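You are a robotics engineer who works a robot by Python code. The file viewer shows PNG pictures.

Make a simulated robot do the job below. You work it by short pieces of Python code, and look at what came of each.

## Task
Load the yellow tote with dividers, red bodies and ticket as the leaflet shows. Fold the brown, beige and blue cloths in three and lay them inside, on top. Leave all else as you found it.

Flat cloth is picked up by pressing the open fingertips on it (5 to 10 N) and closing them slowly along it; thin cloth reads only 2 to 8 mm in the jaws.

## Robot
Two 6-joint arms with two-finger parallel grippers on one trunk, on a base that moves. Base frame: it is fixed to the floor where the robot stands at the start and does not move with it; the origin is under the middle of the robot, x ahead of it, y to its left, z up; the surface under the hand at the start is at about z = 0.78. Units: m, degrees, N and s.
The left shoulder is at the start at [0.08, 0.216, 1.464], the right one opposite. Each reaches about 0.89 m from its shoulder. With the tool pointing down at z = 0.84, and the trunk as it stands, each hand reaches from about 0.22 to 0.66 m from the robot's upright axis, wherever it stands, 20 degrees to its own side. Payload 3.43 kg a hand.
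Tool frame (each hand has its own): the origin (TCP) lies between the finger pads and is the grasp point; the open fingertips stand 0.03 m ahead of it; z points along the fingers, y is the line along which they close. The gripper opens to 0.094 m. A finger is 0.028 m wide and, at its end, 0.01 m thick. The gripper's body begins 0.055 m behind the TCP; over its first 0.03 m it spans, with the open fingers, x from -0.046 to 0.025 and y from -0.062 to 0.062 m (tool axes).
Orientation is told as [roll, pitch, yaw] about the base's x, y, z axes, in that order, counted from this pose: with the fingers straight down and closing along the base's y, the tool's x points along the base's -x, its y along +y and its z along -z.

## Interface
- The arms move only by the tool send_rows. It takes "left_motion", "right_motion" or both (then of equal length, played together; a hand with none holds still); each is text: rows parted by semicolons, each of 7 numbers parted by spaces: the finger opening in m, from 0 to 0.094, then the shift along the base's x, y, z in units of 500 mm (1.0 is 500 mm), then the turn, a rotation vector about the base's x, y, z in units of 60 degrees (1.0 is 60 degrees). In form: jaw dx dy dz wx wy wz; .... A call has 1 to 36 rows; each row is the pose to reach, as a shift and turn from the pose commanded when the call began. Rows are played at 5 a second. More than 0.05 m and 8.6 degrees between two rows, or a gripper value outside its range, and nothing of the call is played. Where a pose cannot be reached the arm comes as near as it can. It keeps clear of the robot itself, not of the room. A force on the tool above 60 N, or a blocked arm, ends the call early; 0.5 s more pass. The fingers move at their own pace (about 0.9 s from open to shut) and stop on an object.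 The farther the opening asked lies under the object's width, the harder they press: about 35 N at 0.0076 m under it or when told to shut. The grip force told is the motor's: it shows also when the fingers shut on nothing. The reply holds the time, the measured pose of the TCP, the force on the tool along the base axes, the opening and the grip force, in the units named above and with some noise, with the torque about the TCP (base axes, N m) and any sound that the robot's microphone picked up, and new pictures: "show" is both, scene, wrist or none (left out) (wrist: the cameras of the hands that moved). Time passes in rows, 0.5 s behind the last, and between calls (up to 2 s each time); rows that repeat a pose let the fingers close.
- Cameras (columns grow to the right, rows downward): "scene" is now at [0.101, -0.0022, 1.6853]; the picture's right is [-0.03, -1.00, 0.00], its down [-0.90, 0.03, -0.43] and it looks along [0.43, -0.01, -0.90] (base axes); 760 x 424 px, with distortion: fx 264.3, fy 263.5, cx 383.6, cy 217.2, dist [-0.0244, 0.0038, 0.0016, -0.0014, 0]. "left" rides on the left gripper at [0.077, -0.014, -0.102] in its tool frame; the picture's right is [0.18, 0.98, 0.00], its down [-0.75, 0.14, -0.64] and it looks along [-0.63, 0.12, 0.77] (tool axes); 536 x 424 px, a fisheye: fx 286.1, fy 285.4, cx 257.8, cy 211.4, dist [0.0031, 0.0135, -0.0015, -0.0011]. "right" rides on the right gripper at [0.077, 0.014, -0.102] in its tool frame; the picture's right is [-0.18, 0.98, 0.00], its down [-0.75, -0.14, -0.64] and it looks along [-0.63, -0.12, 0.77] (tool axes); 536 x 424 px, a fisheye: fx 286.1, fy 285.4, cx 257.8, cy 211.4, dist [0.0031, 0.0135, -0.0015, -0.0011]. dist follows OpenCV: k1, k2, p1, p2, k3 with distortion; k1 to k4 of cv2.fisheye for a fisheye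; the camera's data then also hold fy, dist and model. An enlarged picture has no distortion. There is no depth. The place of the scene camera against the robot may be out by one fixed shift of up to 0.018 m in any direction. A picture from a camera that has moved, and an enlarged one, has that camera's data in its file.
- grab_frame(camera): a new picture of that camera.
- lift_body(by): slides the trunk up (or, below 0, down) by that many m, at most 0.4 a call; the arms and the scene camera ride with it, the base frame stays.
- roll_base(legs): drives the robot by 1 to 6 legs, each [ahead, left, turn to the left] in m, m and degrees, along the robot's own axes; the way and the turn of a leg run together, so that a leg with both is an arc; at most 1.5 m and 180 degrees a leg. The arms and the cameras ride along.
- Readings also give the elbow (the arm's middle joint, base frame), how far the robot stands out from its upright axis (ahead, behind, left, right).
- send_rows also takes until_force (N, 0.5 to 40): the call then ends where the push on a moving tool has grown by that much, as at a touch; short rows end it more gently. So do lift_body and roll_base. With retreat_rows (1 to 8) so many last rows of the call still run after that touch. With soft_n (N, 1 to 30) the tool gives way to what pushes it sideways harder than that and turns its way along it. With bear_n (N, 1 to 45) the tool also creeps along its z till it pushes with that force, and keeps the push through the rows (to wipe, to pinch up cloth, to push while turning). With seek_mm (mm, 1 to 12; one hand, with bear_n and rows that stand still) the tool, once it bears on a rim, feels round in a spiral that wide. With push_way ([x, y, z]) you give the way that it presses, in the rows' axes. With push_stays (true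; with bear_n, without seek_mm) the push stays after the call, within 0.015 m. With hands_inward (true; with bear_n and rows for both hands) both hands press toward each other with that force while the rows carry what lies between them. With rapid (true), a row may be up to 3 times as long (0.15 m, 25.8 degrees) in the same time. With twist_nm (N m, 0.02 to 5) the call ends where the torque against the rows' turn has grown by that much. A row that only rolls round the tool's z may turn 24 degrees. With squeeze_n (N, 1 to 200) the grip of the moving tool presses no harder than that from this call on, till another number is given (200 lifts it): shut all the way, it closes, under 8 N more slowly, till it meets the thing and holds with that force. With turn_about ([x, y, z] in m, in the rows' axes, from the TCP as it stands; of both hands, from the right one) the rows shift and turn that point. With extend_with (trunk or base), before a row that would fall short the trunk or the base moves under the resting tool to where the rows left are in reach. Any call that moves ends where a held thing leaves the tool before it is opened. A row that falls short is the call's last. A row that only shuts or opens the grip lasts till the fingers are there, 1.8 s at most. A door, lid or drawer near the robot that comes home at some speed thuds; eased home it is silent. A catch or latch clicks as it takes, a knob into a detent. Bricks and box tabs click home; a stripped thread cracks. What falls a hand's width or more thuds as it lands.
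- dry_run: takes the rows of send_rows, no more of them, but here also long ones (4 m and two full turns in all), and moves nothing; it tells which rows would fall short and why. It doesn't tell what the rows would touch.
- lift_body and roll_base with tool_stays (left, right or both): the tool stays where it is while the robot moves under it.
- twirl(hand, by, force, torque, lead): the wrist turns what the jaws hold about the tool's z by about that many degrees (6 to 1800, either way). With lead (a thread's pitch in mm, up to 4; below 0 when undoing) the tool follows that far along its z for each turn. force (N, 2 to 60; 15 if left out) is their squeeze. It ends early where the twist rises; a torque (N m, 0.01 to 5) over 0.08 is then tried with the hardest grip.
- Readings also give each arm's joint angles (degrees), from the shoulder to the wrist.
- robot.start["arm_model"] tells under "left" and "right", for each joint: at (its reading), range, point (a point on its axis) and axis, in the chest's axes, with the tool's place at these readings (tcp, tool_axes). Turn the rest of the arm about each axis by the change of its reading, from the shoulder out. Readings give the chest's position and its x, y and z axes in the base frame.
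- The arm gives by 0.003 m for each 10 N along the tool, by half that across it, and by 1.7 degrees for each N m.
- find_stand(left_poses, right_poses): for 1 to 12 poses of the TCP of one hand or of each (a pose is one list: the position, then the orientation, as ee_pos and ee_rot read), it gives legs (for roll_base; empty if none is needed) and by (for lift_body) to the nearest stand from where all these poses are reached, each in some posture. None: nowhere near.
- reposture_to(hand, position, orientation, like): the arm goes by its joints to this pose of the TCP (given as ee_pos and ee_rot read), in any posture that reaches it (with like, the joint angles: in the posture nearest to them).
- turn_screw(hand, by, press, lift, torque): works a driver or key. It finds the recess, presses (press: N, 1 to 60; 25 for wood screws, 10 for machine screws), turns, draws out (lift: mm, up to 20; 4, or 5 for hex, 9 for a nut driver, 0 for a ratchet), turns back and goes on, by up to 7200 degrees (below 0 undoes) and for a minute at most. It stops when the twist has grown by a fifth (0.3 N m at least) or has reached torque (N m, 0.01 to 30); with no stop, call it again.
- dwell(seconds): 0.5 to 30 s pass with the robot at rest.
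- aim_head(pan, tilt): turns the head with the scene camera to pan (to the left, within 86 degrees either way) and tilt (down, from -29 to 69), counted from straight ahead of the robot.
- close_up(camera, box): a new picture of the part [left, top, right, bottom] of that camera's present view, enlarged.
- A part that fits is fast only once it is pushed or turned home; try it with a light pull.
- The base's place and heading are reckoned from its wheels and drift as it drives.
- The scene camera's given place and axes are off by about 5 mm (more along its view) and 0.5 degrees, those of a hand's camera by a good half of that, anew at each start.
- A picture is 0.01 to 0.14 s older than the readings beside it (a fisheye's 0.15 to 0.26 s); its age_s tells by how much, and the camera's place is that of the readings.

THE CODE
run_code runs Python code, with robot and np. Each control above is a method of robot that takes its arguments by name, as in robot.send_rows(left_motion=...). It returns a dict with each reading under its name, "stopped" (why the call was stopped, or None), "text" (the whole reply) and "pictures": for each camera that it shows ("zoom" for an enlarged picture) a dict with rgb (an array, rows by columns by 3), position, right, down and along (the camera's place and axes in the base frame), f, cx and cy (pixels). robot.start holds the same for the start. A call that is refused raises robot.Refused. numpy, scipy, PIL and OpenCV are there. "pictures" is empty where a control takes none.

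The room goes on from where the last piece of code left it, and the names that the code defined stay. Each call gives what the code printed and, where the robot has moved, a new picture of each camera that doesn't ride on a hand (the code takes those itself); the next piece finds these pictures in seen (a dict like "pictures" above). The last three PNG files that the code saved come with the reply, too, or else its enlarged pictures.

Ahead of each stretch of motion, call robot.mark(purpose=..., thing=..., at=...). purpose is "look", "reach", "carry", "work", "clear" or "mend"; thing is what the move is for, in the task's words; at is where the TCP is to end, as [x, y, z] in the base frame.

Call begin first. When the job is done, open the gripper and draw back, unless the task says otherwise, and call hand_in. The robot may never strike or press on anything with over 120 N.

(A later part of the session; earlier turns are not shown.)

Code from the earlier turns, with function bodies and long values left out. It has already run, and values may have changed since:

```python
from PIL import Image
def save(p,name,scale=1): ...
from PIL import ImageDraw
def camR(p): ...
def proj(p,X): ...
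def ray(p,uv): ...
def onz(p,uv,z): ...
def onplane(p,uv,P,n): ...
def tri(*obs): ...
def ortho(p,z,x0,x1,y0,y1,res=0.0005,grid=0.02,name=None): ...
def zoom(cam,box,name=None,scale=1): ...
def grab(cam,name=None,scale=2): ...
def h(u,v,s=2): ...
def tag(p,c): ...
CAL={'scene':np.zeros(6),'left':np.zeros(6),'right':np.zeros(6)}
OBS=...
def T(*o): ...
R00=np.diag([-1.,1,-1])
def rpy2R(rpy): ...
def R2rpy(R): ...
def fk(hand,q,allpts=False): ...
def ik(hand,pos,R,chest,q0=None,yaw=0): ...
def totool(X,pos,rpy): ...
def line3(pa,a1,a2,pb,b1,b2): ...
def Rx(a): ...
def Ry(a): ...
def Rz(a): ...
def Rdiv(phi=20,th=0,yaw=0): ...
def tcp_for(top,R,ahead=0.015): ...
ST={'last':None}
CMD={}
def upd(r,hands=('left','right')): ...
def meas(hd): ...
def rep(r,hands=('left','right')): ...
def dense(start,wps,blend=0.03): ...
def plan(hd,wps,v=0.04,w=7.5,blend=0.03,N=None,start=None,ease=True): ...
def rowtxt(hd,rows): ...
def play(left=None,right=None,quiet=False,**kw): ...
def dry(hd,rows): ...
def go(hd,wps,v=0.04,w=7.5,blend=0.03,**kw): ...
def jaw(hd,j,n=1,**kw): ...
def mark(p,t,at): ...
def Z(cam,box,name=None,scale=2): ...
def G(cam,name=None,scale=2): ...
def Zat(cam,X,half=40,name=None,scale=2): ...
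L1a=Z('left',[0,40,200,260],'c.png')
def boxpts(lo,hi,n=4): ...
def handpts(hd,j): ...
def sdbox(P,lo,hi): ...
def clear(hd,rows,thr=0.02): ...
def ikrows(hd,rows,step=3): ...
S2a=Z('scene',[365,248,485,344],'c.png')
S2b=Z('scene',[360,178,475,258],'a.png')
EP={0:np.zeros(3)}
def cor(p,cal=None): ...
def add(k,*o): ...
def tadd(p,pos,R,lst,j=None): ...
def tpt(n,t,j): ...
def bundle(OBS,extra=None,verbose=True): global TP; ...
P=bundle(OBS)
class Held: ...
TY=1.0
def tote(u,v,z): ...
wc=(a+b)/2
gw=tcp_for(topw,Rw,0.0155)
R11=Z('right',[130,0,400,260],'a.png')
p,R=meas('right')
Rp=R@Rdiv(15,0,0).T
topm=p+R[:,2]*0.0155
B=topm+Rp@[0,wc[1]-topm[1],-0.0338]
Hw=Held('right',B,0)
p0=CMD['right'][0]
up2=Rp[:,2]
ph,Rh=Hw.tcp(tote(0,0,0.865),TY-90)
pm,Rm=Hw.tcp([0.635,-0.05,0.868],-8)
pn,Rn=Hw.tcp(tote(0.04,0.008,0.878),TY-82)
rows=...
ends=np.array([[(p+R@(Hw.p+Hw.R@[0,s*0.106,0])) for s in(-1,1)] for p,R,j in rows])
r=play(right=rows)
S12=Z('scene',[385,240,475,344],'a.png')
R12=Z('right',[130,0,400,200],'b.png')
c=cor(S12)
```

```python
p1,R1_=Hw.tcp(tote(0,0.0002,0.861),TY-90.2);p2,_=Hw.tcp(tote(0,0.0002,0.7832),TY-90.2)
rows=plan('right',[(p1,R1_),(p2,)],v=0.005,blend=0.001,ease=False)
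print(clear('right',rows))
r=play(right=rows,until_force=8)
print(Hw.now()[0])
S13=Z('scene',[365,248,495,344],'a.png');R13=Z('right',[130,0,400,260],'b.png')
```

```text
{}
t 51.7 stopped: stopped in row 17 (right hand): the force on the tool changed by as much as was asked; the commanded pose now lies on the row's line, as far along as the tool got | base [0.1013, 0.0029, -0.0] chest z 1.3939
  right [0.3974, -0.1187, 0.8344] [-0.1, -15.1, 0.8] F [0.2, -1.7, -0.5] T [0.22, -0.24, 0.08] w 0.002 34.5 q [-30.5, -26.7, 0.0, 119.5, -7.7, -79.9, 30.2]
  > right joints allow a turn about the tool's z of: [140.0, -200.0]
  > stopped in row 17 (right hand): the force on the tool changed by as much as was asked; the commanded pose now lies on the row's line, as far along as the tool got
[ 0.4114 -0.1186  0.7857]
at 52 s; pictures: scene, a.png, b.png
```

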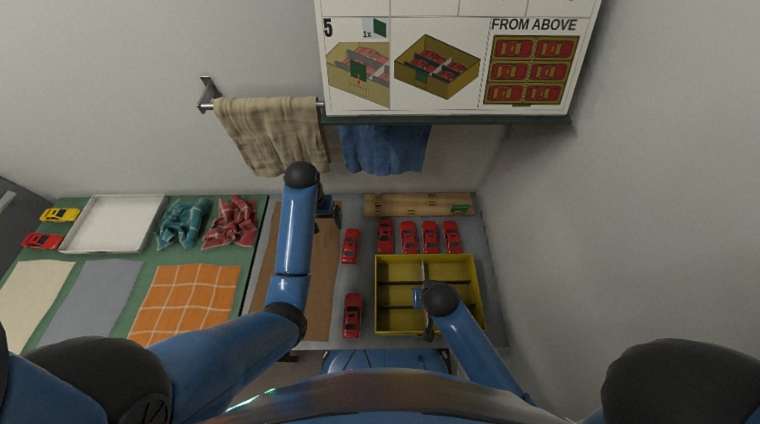

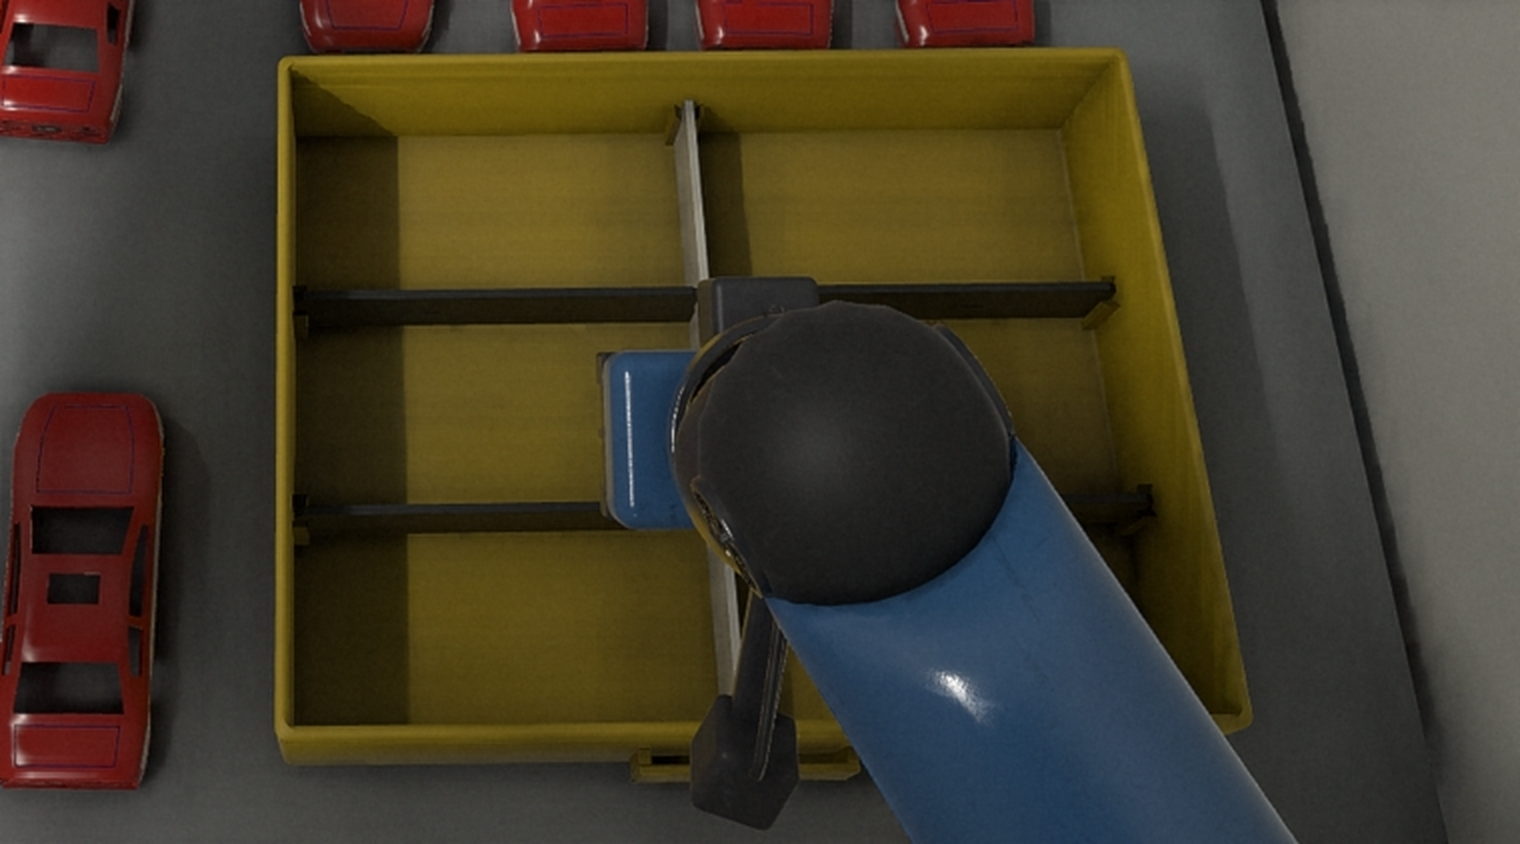

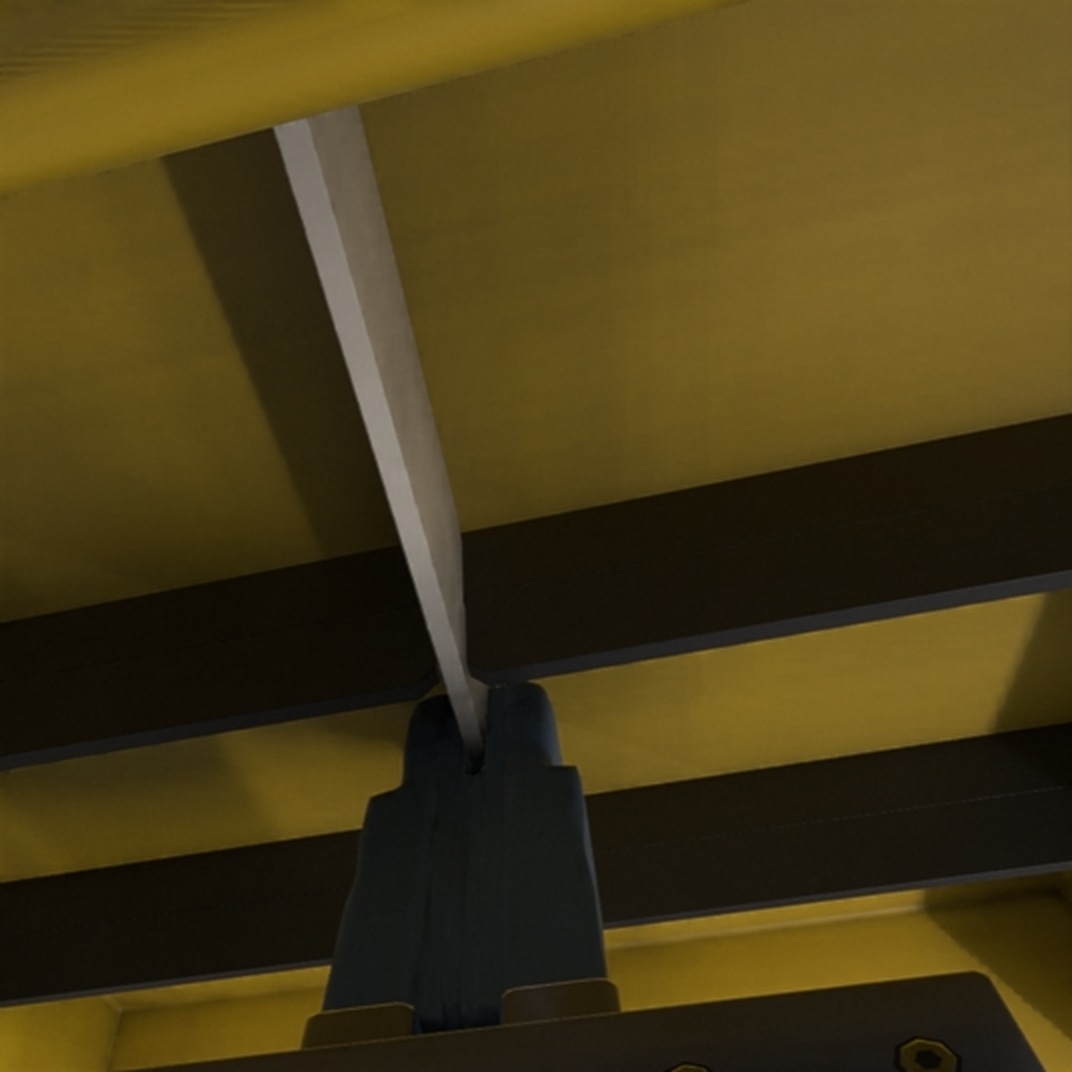

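```python
def TT(*o): return tri(*[(cor(p),h(u,v)) for p,u,v in o])
for n,o in dict(wsTopA=[(S2b,377,604),(L1a,574,471)],wsTopB=[(S2b,463,606),(L1a,447,445)],rwTopB=[(S2b,471,514),(L1a,497,573)],rwBaseA=[(S2b,370,482),(L1a,644,629),(R11,723,822)],rwBaseB=[(S2b,477,484),(L1a,517,609),(R11,732,723)],
  rwTopB2=[(S2b,471,514),(R11,801,750)],rwTopA=[(S2b,375,513),(R11,785,837)],
  sunFA=[(S2b,397,586),(L1a,551,492),(R11,910,830)],sunRB=[(S2b,448,559),(L1a,491,517),(R11,879,783)],
  c4wsTopA=[(S2b,622,587),(R11,1006,557)],c4wsTopB=[(S2b,712,583),(R11,1062,371)],c4wsBaseA=[(S2b,605,551),(R11,887,553)],c4wsBaseB=[(S2b,713,548),(R11,922,342)],
  c3sideWinFrontB=[(S2b,493,652),(R11,1029,697)],c3sideWinRearB=[(S2b,491,515),(R11,790,699)]).items(): print(n,*TT(*o))
print('sill c3 B',[onz(cor(R11),h(*uv),0.7825) for uv in [(817,631),(1060,626),(717,632)]],'A',[onz(cor(L1a),h(*uv),0.7825) for uv in [(656,366),(693,553)]])
ortho(cor(S2a),0.795,0.28,0.44,0.05,0.145,res=0.00016,grid=0.01,name='a.png')
ortho(cor(S2b),0.797,0.52,0.69,-0.27,0.04,res=0.00022,grid=0.01,name='b.png')
L13=Z('left',[40,40,200,200],'c.png')
```

```text
wsTopA [0.6061 0.0146 0.8099] [0.0002, 0.0002]
wsTopB [ 0.6041 -0.0129  0.8127] [0.0002, 0.0002]
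rwTopB [ 0.6393 -0.0158  0.8094] [0.0001, 0.0001]
rwBaseA [0.6539 0.0175 0.8048] [0.0003, 0.0013, 0.0016]
rwBaseB [ 0.6539 -0.0181  0.8042] [0.0006, 0.0009, 0.0015]
rwTopB2 [ 0.6397 -0.0154  0.81  ] [0.0008, 0.0008]
rwTopA [0.6396 0.0159 0.8107] [0.0008, 0.0008]
sunFA [0.6119 0.0089 0.8128] [0.0009, 0.0005, 0.0013]
sunRB [ 0.6218 -0.0081  0.8131] [0.0007, 0.0008, 0.0015]
c4wsTopA [ 0.6131 -0.0635  0.8105] [0.001, 0.001]
c4wsTopB [ 0.6149 -0.0927  0.8096] [0.0008, 0.0008]
c4wsBaseA [ 0.6302 -0.0592  0.8023] [0.0008, 0.0008]
c4wsBaseB [ 0.6322 -0.0945  0.8009] [0.0011, 0.0011]
c3sideWinFrontB [ 0.5946 -0.022   0.801 ] [0.0011, 0.0011]
c3sideWinRearB [ 0.643  -0.0225  0.802 ] [0.0002, 0.0002]
sill c3 B [array([ 0.6368, -0.0244,  0.7825]), array([ 0.5868, -0.0237,  0.7825]), array([ 0.659 , -0.0249,  0.7825])] A [array([0.584 , 0.0262, 0.7825]), array([0.6361, 0.0242, 0.7825])]
at 52 s; pictures: a.png, b.png, c.png
```

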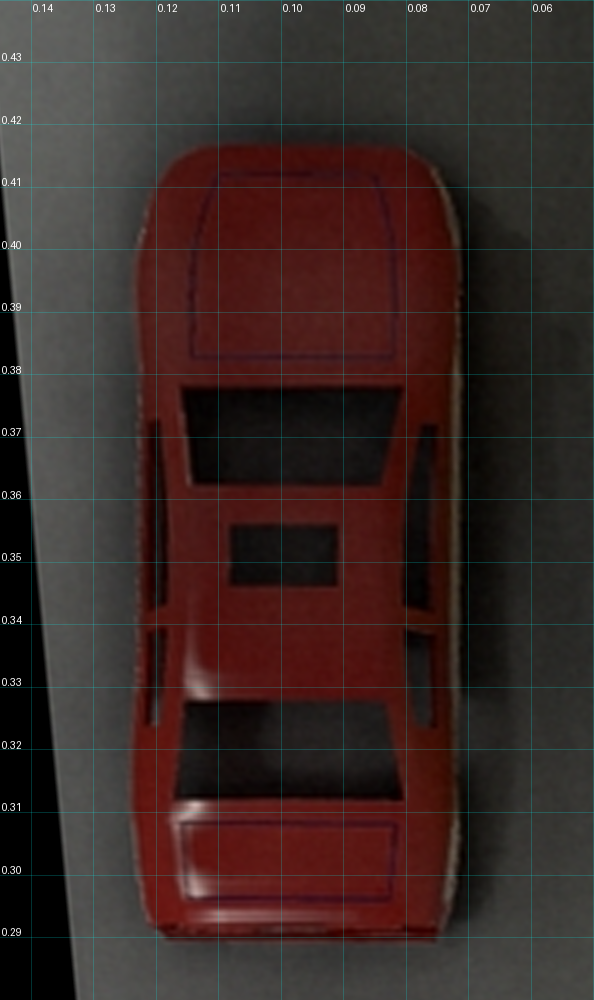

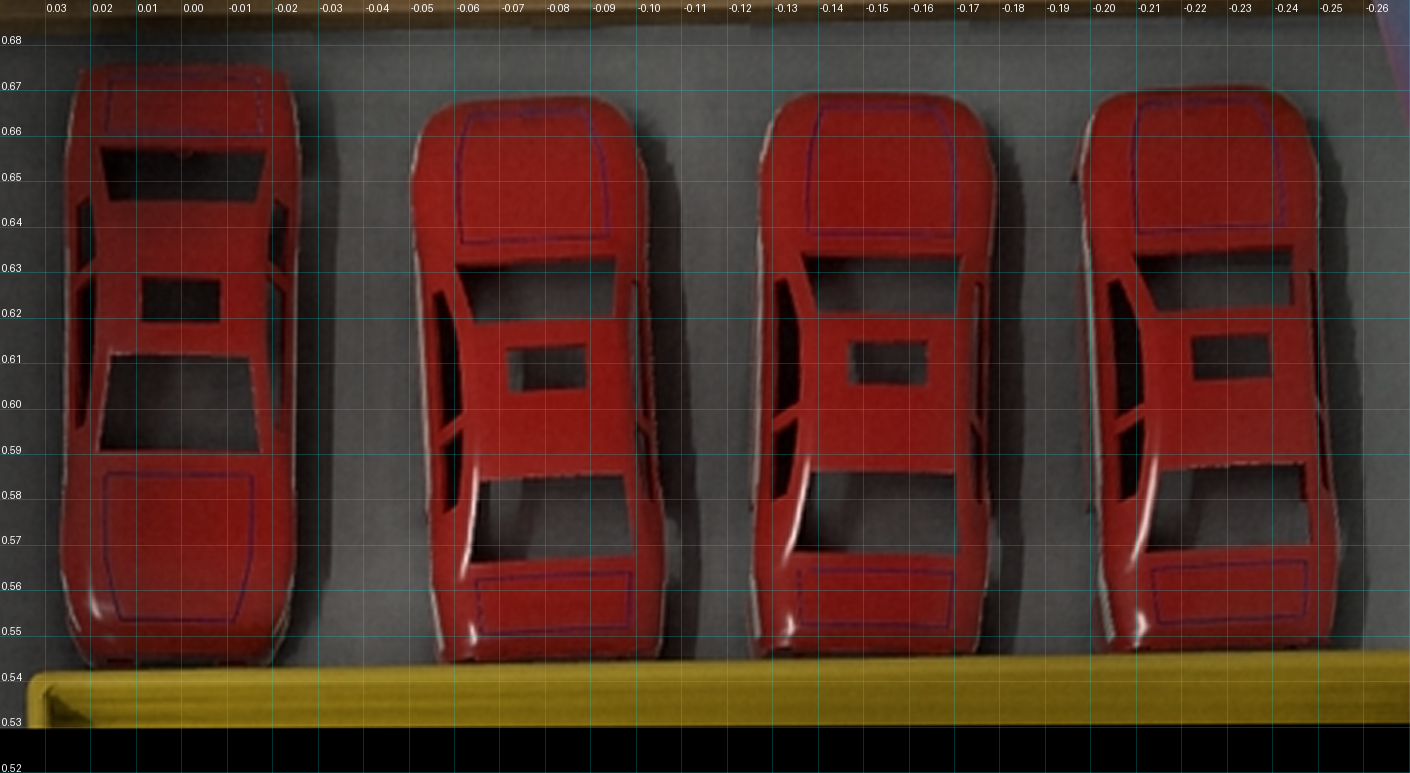

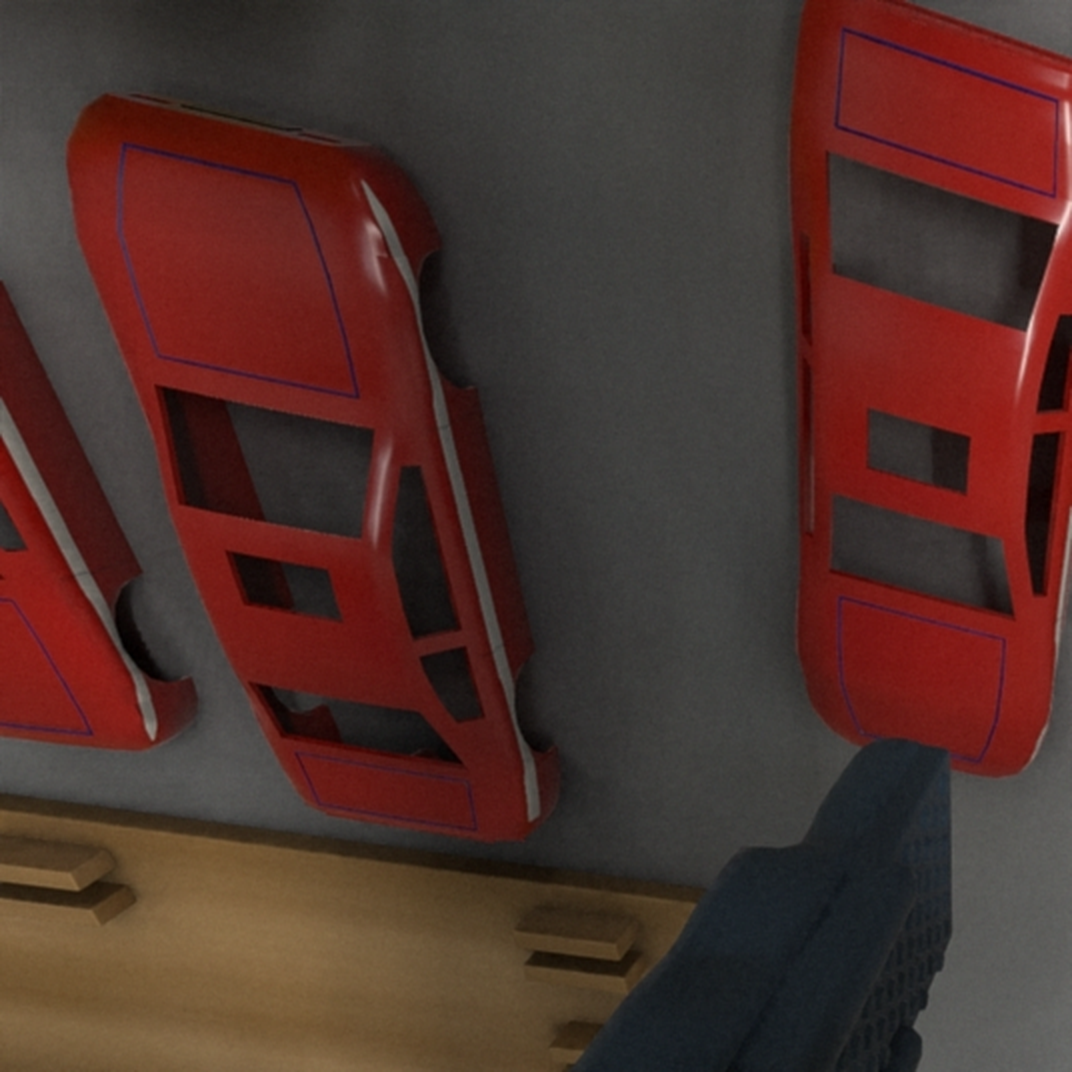

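```python
def carpose(p,hA,hB,tA,tB,z0=0.782):
    c=cor(p);H_=np.mean([onz(c,h(*q),z0+0.0202) for q in (hA,hB)],0);T_=np.mean([onz(c,h(*q),z0+0.022) for q in (tA,tB)],0)
    d=H_-T_;return np.r_[(H_-0.53*d)[:2],z0],np.degrees(np.arctan2(d[1],d[0])),np.linalg.norm(d[:2])
CAR={3:carpose(S2b,(370,679),(471,679),(372,473),(476,475)),4:carpose(S2b,(609,539),(706,537),(627,745),(734,742)),5:carpose(S2b,(842,536),(938,536),(850,741),(957,741)),6:carpose(S2b,(1056,534),(1153,531),(1096,739),(1202,735)),
1:carpose(S2a,(81,493),(174,495),(55,726),(164,728))}
H_=(P['c2hoodA']+P['c2hoodB'])/2;T_=(P['c2trA']+P['c2trB'])/2;d=H_-T_;CAR[2]=(np.r_[(H_-0.53*d)[:2],0.782],np.degrees(np.arctan2(d[1],d[0])),np.linalg.norm(d[:2]))
for k in sorted(CAR): print(k,CAR[k])
p,R=meas('right');c=cor(R13)
for n,uv in dict(tipin=(490,685),tipout=(545,690),stepin=(562,765),stepout=(578,768),up=(605,978)).items(): print(n,R.T@(onplane(c,h(*uv),p+R[:,0]*0.013,R[:,0])-p))
def cargrip(k,zt):
    pos,yaw,_=CAR[k];u=Rz(yaw)[:,0];return pos+u*0.0008+[0,0,zt+0.03],Rz(yaw+90 if abs(yaw)<90 else yaw+90-360)@R00
pc,Rc_=cargrip(4,0.040)
p0,R0_,_=CMD['right']
rows=plan('right',[(p0+[-0.004,0,0.03],None,0.026),(p0+[0.02,0.003,0.075],Rz(15)@Ry(-10)@R00,0.035),([0.565,-0.085,0.908],Rz(80)@R00,0.042),(pc+[0,0,0.02],Rc_),(pc,)],start=[p0,R0_,0.02],v=[0.025,0.04,0.045,0.04,0.02],blend=0.02)
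print(len(rows),clear('right',rows),ikrows('right',rows))
```

```text
1 (array([0.342 , 0.0977, 0.782 ]), np.float64(-0.7700954502203159), np.float64(0.07367410996435986))
2 (array([0.5655, 0.1168, 0.782 ]), np.float64(-4.7228849249532185), np.float64(0.07423344289940713))
3 (array([0.6225, 0.    , 0.782 ]), np.float64(179.21275543903795), np.float64(0.07351460849223765))
4 (array([ 0.5954, -0.0793,  0.782 ]), np.float64(3.2066828629861988), np.float64(0.07361971485221634))
5 (array([ 0.5964, -0.1524,  0.782 ]), np.float64(-1.603757920475181), np.float64(0.07342176926896898))
6 (array([ 0.598 , -0.2266,  0.782 ]), np.float64(3.72294946860945), np.float64(0.07343503966796647))
tipin [0.013  0.0017 0.0325]
tipout [0.013  0.0114 0.0272]
stepin [0.013  0.013  0.0029]
stepout [0.013  0.0153 0.0014]
up [ 0.013   0.0153 -0.041 ]
17 {('fing', 'tF'): (0.0163, 12)} ([np.float64(0.0), np.float64(0.0), np.float64(0.0), np.float64(0.0), np.float64(0.0), np.float64(0.0), np.float64(0.0)], array([-18.,  13.,   0.,  85.,   0., -98., -75.]))
at 52 s; pictures: none, as the robot has not moved
```

```python
mark('clear','dividers',p0+[0,0,0.075])
r=jaw('right',0.02,quiet=True)
mark('reach','red bodies',cargrip(4,0.023)[0])
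r=play(right=rows)
def overlay(p,lines,name,scale=2):
    c=cor(p);I=Image.fromarray(p['rgb']).resize((p['rgb'].shape[1]*scale,p['rgb'].shape[0]*scale),Image.LANCZOS);D=ImageDraw.Draw(I)
    for L,col in lines:
        uv=(proj(c,L)+0.5)*scale-0.5;D.line([tuple(x) for x in uv],fill=col,width=1)
    I.save(name)
def carlines(pos,R):
    def q(u1,w1,z1,u2,w2,z2): return np.array([[u1,w1,z1],[u1,-w1,z1],[u2,-w2,z2],[u2,w2,z2],[u1,w1,z1]])@R.T+pos
    return [(q(0.0173,0.0145,0.0285,0.0348,0.0176,0.0205),'cyan'),(q(-0.0173,0.0156,0.0283,-0.0316,0.0178,0.0225),'cyan'),(q(0.0005,0.0086,0.031,0.0105,0.0086,0.031),'cyan'),(np.array([[0.0389,0.016,0.0202],[0.0389,-0.016,0.0202]])@R.T+pos,'yellow'),(np.array([[-0.0345,0.017,0.022],[-0.0345,-0.017,0.022]])@R.T+pos,'yellow')]
R14=Z('right',[150,60,350,240]);overlay(R14,carlines(CAR[4][0],Rz(CAR[4][1])),'a.png')
S14=Z('scene',[365,248,495,344],'b.png')
```

```text
t 56.1 stopped: None | base [0.1013, 0.0029, -0.0] chest z 1.3939
  right [0.5961, -0.079, 0.8519] [0.0, 0.2, 93.0] F [0.1, -1.4, 0.8] T [0.13, 0.02, 0.1] w 0.041 0.0 q [-18.2, 13.0, 0.0, 85.0, -0.2, -98.1, -74.8]
  > right joints allow a turn about the tool's z of: [240.0, -90.0]
at 56 s; pictures: scene, a.png, b.png
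```

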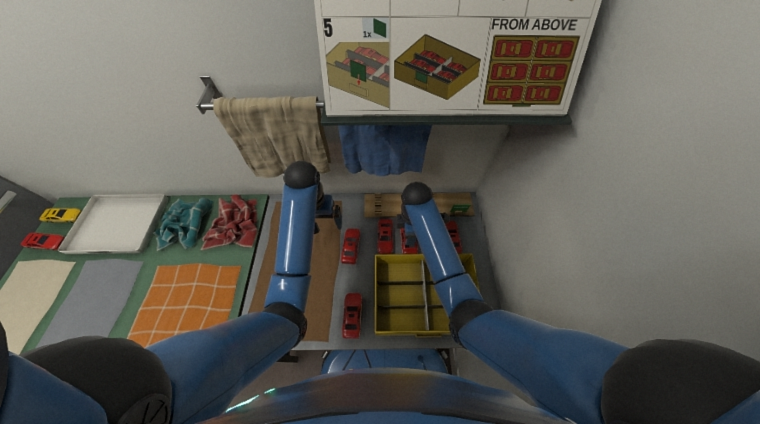

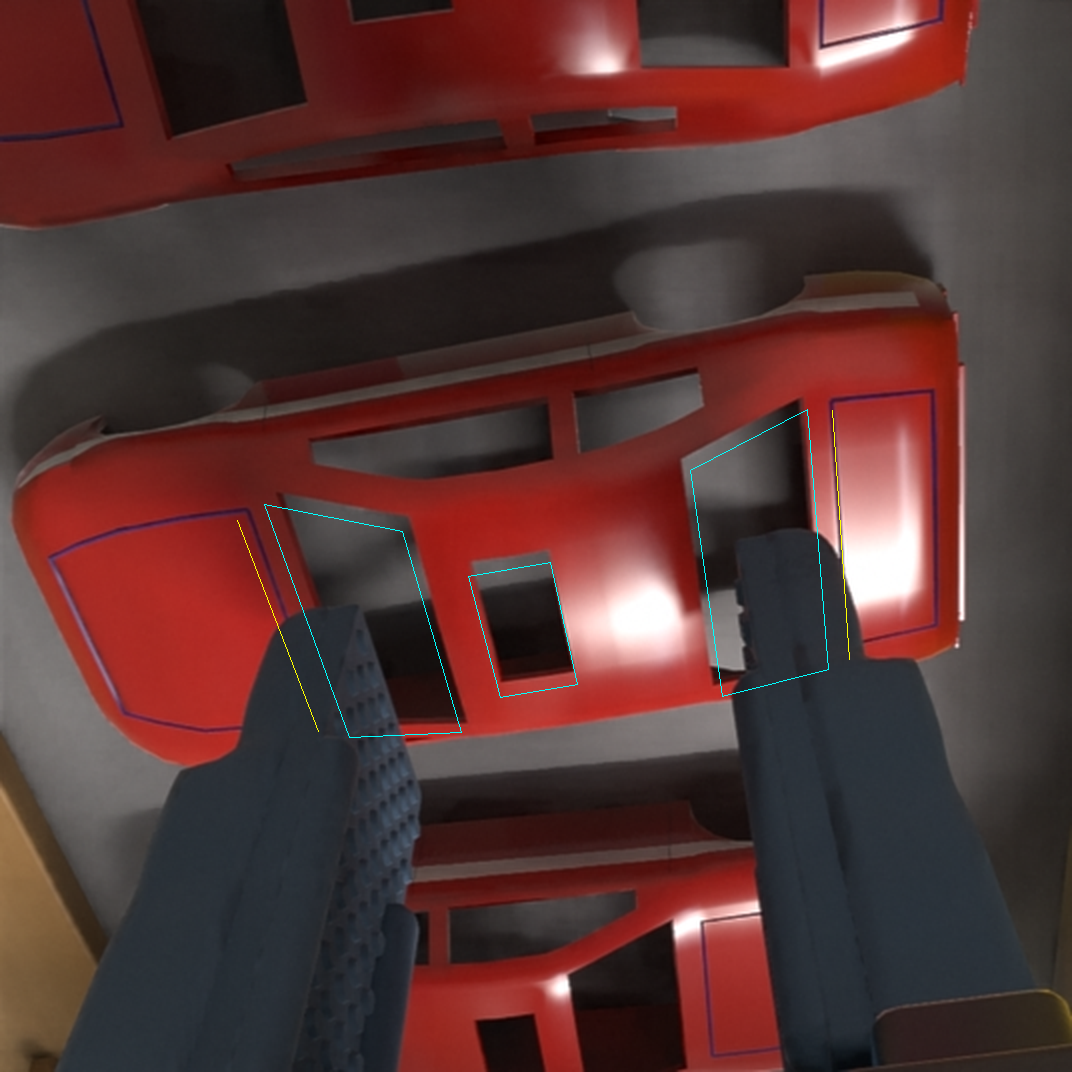

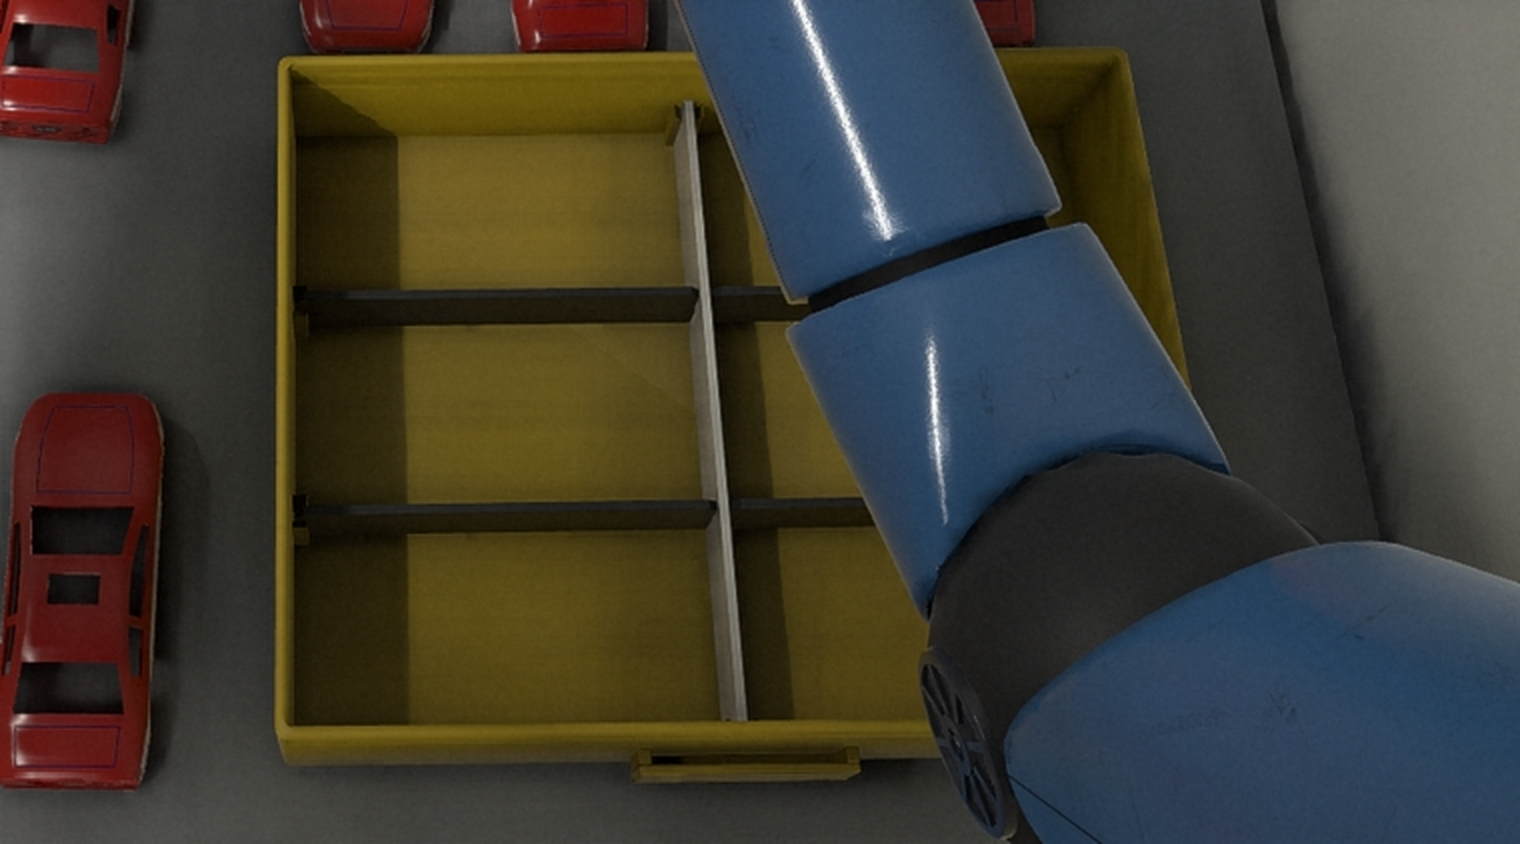

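```python
add('c4hoodB',(R14,248,510),(R11,886,358));add('c4hoodA',(R11,860,546));add('c4trB',(R14,832,401))
add('c4sBF',(S2b,694,600),(R14,470,560));add('c4sBR',(S2b,696,627),(R14,549,550));add('c4sAR',(S2b,645,630),(R14,573,668));add('c4sAF',(S2b,642,603),(R14,499,679),(L1a,170,360))
add('c5hoodA',(R14,122,126));add('c5trA',(R14,822,46));add('c3trB',(R14,703,923))
OBS['c3trB'].pop();add('c3hoodB',(R14,703,923))
add('c3trB',(R11,716,724));add('c3trA',(R11,708,816))
OBS['c4sAF'].pop()
for k in ('gRNf','gRNn','c6trB','c5trB'): OBS.pop(k,None)
P=bundle(OBS)
```

```text
scene [-1.6426 -5.3689  9.9826] [0.1838 0.2257 0.0963]
left [-1.0217  0.5011 -9.144 ] [ 0.0755 -0.0711  0.0449]
right [ 0.5585 -0.5364 -6.4567] [ 0.4879 -0.0198  0.1439]
{0: array([0.0016, 0.0006, 0.0001])} [ 0.0249 -0.0677  0.0216  0.0393  0.0236 -0.0587  0.0471  0.0131  0.0274  0.0009] cost 59.0623724758796 397
[('r', '-b', 0.4), ('r', '-a', 0.2), ('r', 'a', 0.2), ('r', 'b', 0.1), ('r', '-c', 0.5), ('r', 'c', 0.6), ('l', '-b', 0.2), ('l', '-a', 0.6), ('l', 'a', 0.2), ('l', 'b', 0.4), ('l', '-c', 0.7), ('l', 'c', 0.7), ('l', '-f', 1.8), ('l', 'f', 1.3), ('s', '-a', 1.0), ('s', '-b', 0.3), ('s', '-c', 0.5), ('s', '-f', 0.7), ('s', '-a', 1.2), ('s', '-b', 1.3), ('s', '-c', 0.3), ('s', 'b', 1.0), ('s', 'a', 1.1), ('s', 'c', 1.4), ('r', '-f', 2.8), ('r', 'f', 2.3), ('r', '-f', 6.0), ('r', 'f', 4.9)]
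rimFL [0.5162 0.0305 0.8621] [0.9, 0.7, 0.9, 0.7, 0.8]
rimNL [0.2976 0.0273 0.8591] [1.1, 1.3, 1.5]
floorFR [ 0.5187 -0.262   0.7875] [0.8, 0.1, 1.2, 0.7]
floorFL [0.5118 0.026  0.7919] [0.2, 0.2]
whiteTR [ 0.7076 -0.1401  0.8272] [0.4, 0.5, 0.2, 0.7, 0.7]
b1TR [ 0.7452 -0.2179  0.8246] [1.0, 0.6]
b2TR [ 0.7817 -0.2174  0.8245] [1.3, 0.8]
b1BR [ 0.7444 -0.218   0.791 ] [0.3, 0.2]
tickBL [ 0.7089 -0.235   0.7912] [0.5, 0.7, 0.3, 0.4]
tickTL [ 0.7085 -0.2344  0.8475] [0.3, 0.1, 0.3]
tickTR [ 0.7104 -0.2945  0.8458] [0.4, 0.5]
c1sunA [0.3428 0.106  0.8146] [0.3, 0.2, 0.3, 0.2]
c1rwA [0.3106 0.1156 0.8065] [0.3, 1.0, 0.3, 0.6]
c1rwB [0.3104 0.0799 0.8061] [0.5, 0.2, 0.2, 0.4]
c1wsA [0.3758 0.1151 0.8054] [0.6, 0.2, 0.3, 0.2]
c3wsA [0.588  0.0178 0.8048] [0.6, 0.6, 0.5, 0.3]
c3wsB [ 0.5879 -0.0173  0.805 ] [0.6, 0.7, 0.3, 0.2]
c4hoodA [ 0.6337 -0.0612  0.8045] [1.1, 1.6, 0.7, 0.3, 1.3, 4.8]
c4hoodB [ 0.6353 -0.0935  0.8042] [1.4, 0.4, 1.0, 0.7, 1.3, 5.6, 7.2]
c5hoodA [ 0.6358 -0.1375  0.8041] [0.2, 0.8, 1.6, 1.8, 0.9, 4.9]
c5hoodB [ 0.6358 -0.1699  0.8039] [0.5, 0.3, 0.7, 0.9, 0.2]
c3hoodA [0.5833 0.0164 0.8042] [0.2, 0.8, 0.8]
c3hoodB [ 0.5833 -0.0163  0.8033] [0.9, 0.6, 0.5, 1.6]
c3trA [0.6575 0.0161 0.8066] [1.0, 0.4, 0.6, 3.0]
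c3trB [ 0.6571 -0.0179  0.8063] [0.9, 1.2, 1.1, 3.4]
c4trA [ 0.5596 -0.0644  0.8057] [0.9, 0.3, 1.5]
c4trB [ 0.5618 -0.0985  0.8041] [0.5, 1.3, 1.1]
c5trA [ 0.5624 -0.1351  0.8041] [0.7, 0.2, 0.7]
c6hoodA [ 0.6367 -0.2098  0.8034] [1.1, 1.2]
c6hoodB [ 0.6374 -0.2414  0.804 ] [0.7, 0.8]
c6trA [ 0.5638 -0.2135  0.8024] [0.4, 0.4]
c2hoodA [0.6058 0.1297 0.8031] [0.3, 0.5, 0.3]
c2hoodB [0.6036 0.0974 0.8029] [0.2, 0.2, 0.4]
c2trA [0.5316 0.1369 0.8043] [1.4, 0.3, 0.9]
c2trB [0.5292 0.1026 0.805 ] [0.7, 0.1, 0.6]
gRFn [ 0.4424 -0.2635  0.8195] [0.2, 0.2, 0.3]
gRFf [ 0.4529 -0.2635  0.8187] [0.2, 0.0, 0.2]
gFr [ 0.5139 -0.1241  0.8231] [0.4, 1.2, 0.6]
gFl [ 0.5155 -0.1124  0.8201] [0.5, 1.0, 0.5]
rimFR [ 0.5202 -0.2652  0.8615] [0.3, 1.0, 0.5]
rimNR [ 0.3022 -0.2675  0.8615] [1.2, 0.8]
blk1 [ 0.7415 -0.1616  0.8023] [0.1, 0.0, 0.1]
blk2 [ 0.7417 -0.1858  0.8029] [0.1, 0.6, 0.4]
c4sBF [ 0.6071 -0.0879  0.8121] [1.0, 1.6]
c4sBR [ 0.5973 -0.0881  0.8124] [1.1, 1.7]
c4sAR [ 0.5965 -0.0716  0.8125] [0.5, 0.9]
c4sAF [ 0.6063 -0.071   0.8121] [0.5, 0.8]
at 56 s; pictures: none, as the robot has not moved
```

```python
CALbad={k:v.copy() for k,v in CAL.items()}
CAL['scene']=np.r_[np.array([-0.9914,-4.4232,13.9881])/1000,np.radians([0.186,0.2843,0.1099])]
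CAL['left']=np.r_[np.array([-1.1304,-1.0558,-6.6908])/1000,np.radians([0.0513,-0.0377,0.1014])]
CAL['right']=np.r_[np.array([0.5037,-2.2326,-3.8717])/1000,np.radians([0.5647,-0.1729,0.1018])];EP[0]=np.array([0.0018,0.0004,0.0004])
rr=robot.close_up(camera='right',box=[150,60,350,240]);R15=tag(rr['pictures']['zoom'],'right');print(rr['text'][:200],R15['age_s'],R15['position'],R14['age_s'],R14['position'])
overlay(R15,carlines(CAR[4][0],Rz(CAR[4][1])),'a.png')
```

```text
2.32 times; it has an f, cx and cy of its own 0.221 [ 0.5844 -0.1561  0.9549] 0.221 [ 0.5844 -0.1561  0.9549]
at 56 s; pictures: a.png
```

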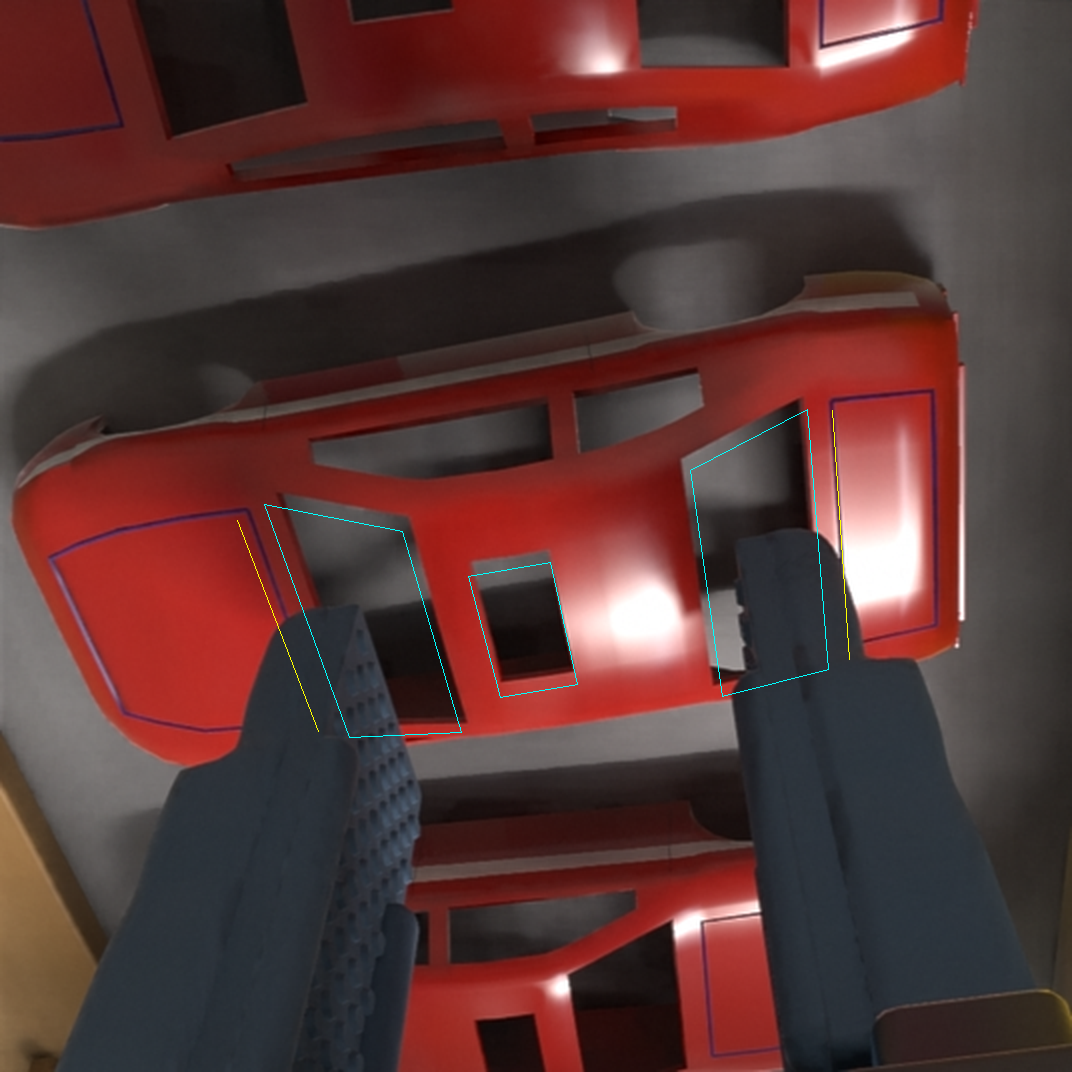

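```python
r=robot.dwell(seconds=0.5);ST['last']=r;rep(r,('right',))
R15=Z('right',[150,60,350,240]);overlay(R15,carlines(CAR[4][0],Rz(CAR[4][1])),'a.png');print(R15['position'])
```

```text
t 56.6 stopped: None | base [0.1014, 0.0029, -0.0] chest z 1.3939
  right [0.5961, -0.0788, 0.8523] [0.0, 0.2, 92.9] F [0.1, -1.6, 0.7] T [0.15, 0.01, 0.09] w 0.041 0.1 q [-18.2, 13.0, 0.0, 85.2, -0.2, -98.2, -74.7]
[ 0.5842 -0.156   0.9552]
at 57 s; pictures: scene, a.png
```

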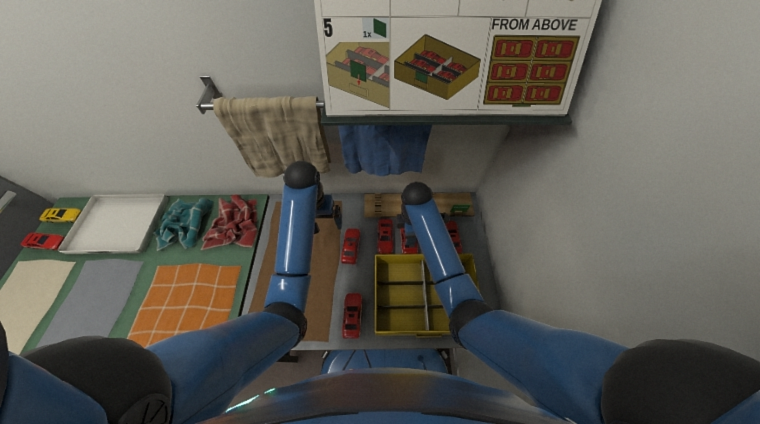

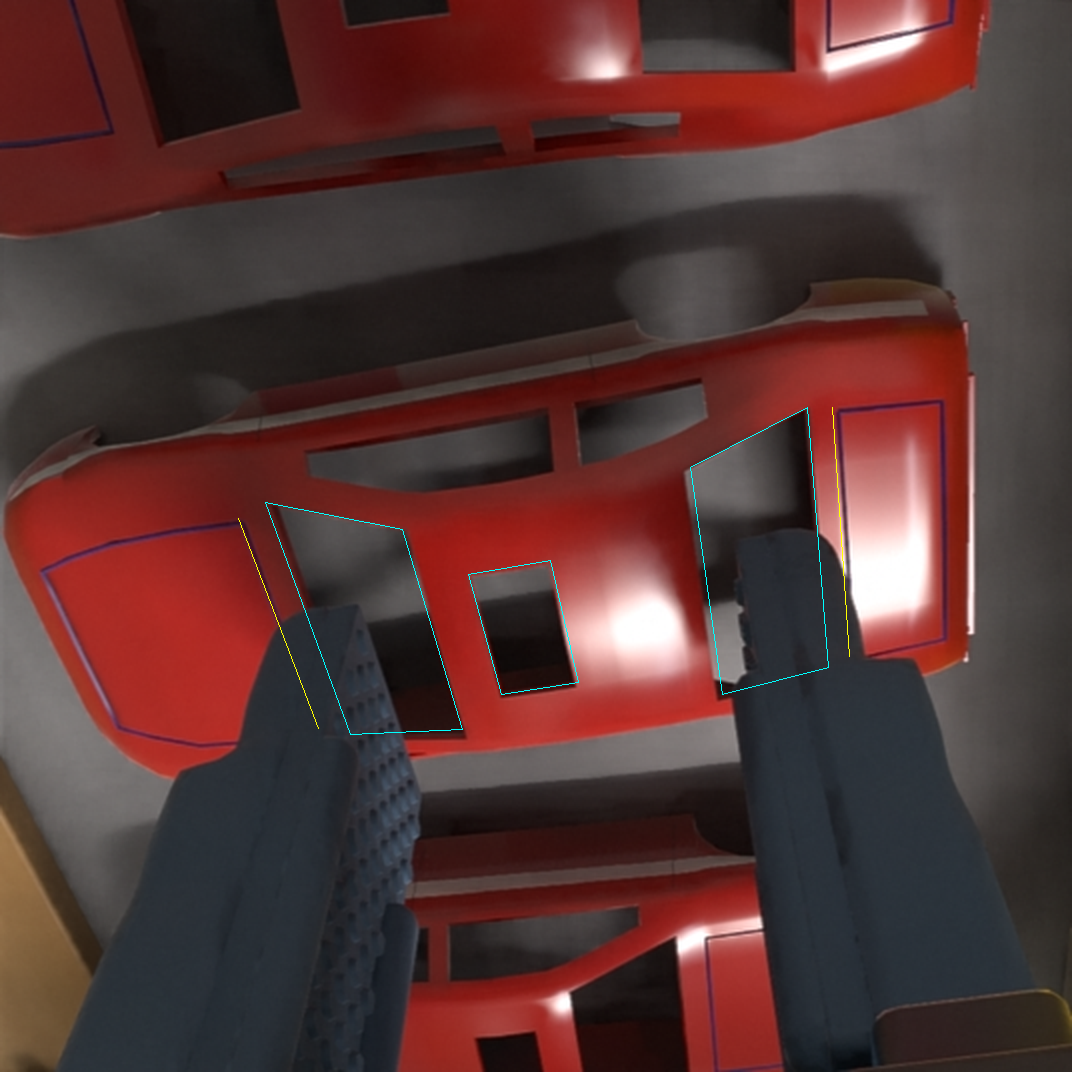

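```python
pc,Rc_=cargrip(4,0.0205)
r=go('right',[(pc,Rc_,0.041)],v=0.004,until_force=5)
R16=Z('right',[150,60,350,240]);overlay(R16,carlines(CAR[4][0],Rz(CAR[4][1])),'a.png')
```

```text
t 58.3 stopped: None | base [0.1014, 0.0029, -0.0] chest z 1.3939
  right [0.5962, -0.0788, 0.8325] [0.0, 0.2, 92.9] F [-1.0, -1.9, 1.1] T [0.28, -0.22, -0.09] w 0.041 0.1 q [-18.2, 13.0, 0.0, 81.6, -0.2, -94.6, -74.7]
  > right joints allow a turn about the tool's z of: [240.0, -90.0]
at 58 s; pictures: scene, a.png
```

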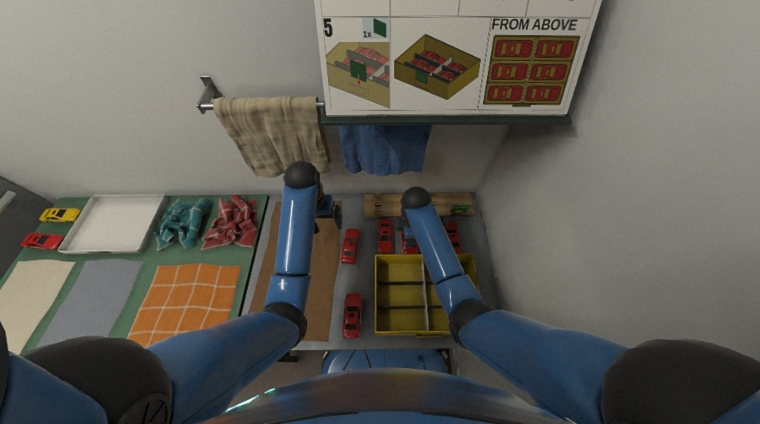

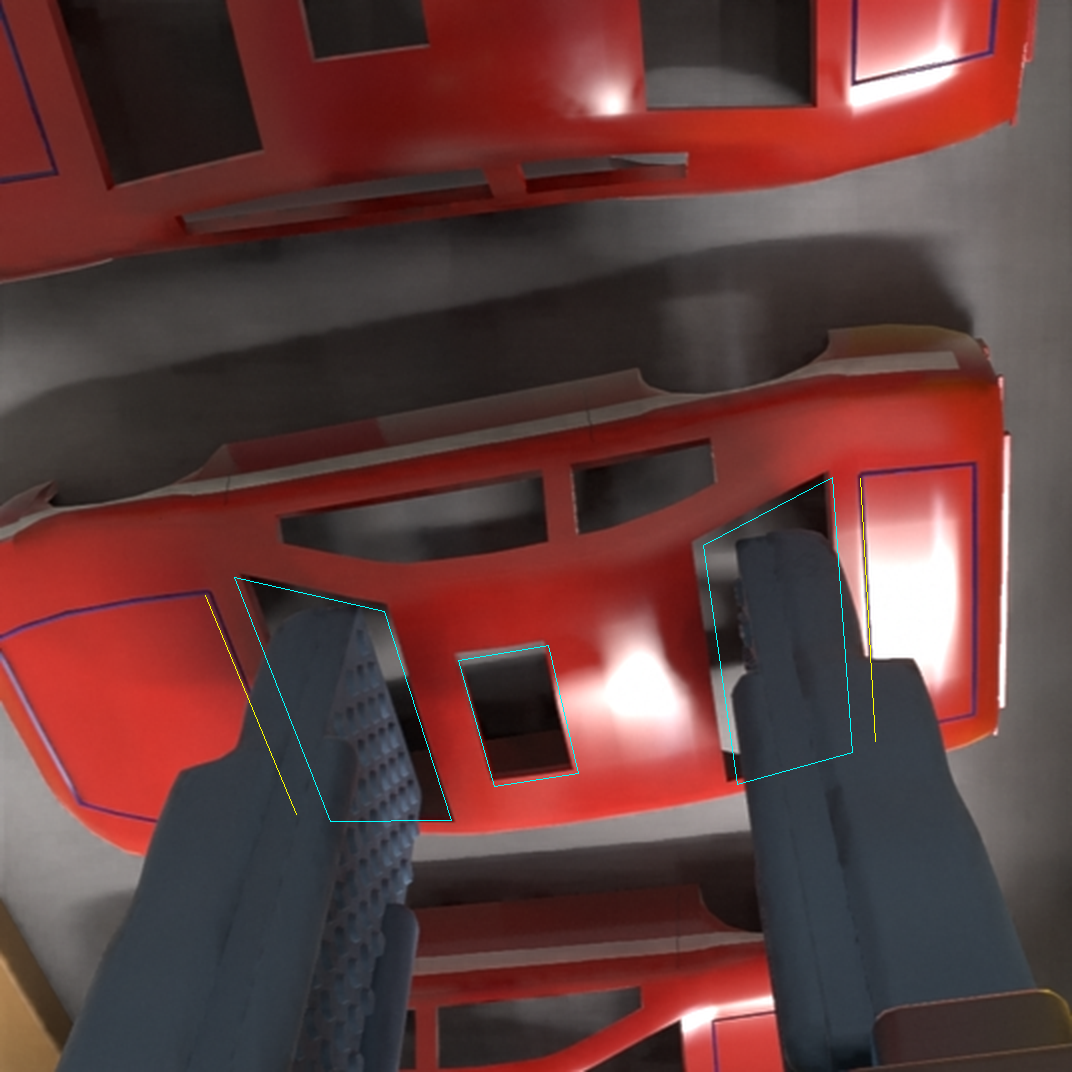

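```python
r=jaw('right',0.0,squeeze_n=10)
R17=Z('right',[150,60,350,240]);overlay(R17,carlines(CAR[4][0],Rz(CAR[4][1])),'a.png')
```

```text
t 59.6 stopped: None | base [0.1013, 0.0029, -0.0] chest z 1.3939
  right [0.5961, -0.0787, 0.8325] [0.0, 0.2, 92.9] F [-0.8, -1.4, 0.8] T [0.19, -0.12, -0.08] w 0.0317 9.3 q [-18.2, 13.0, 0.0, 81.6, -0.2, -94.6, -74.7]
  > right joints allow a turn about the tool's z of: [240.0, -90.0]
at 60 s; pictures: scene, a.png
```

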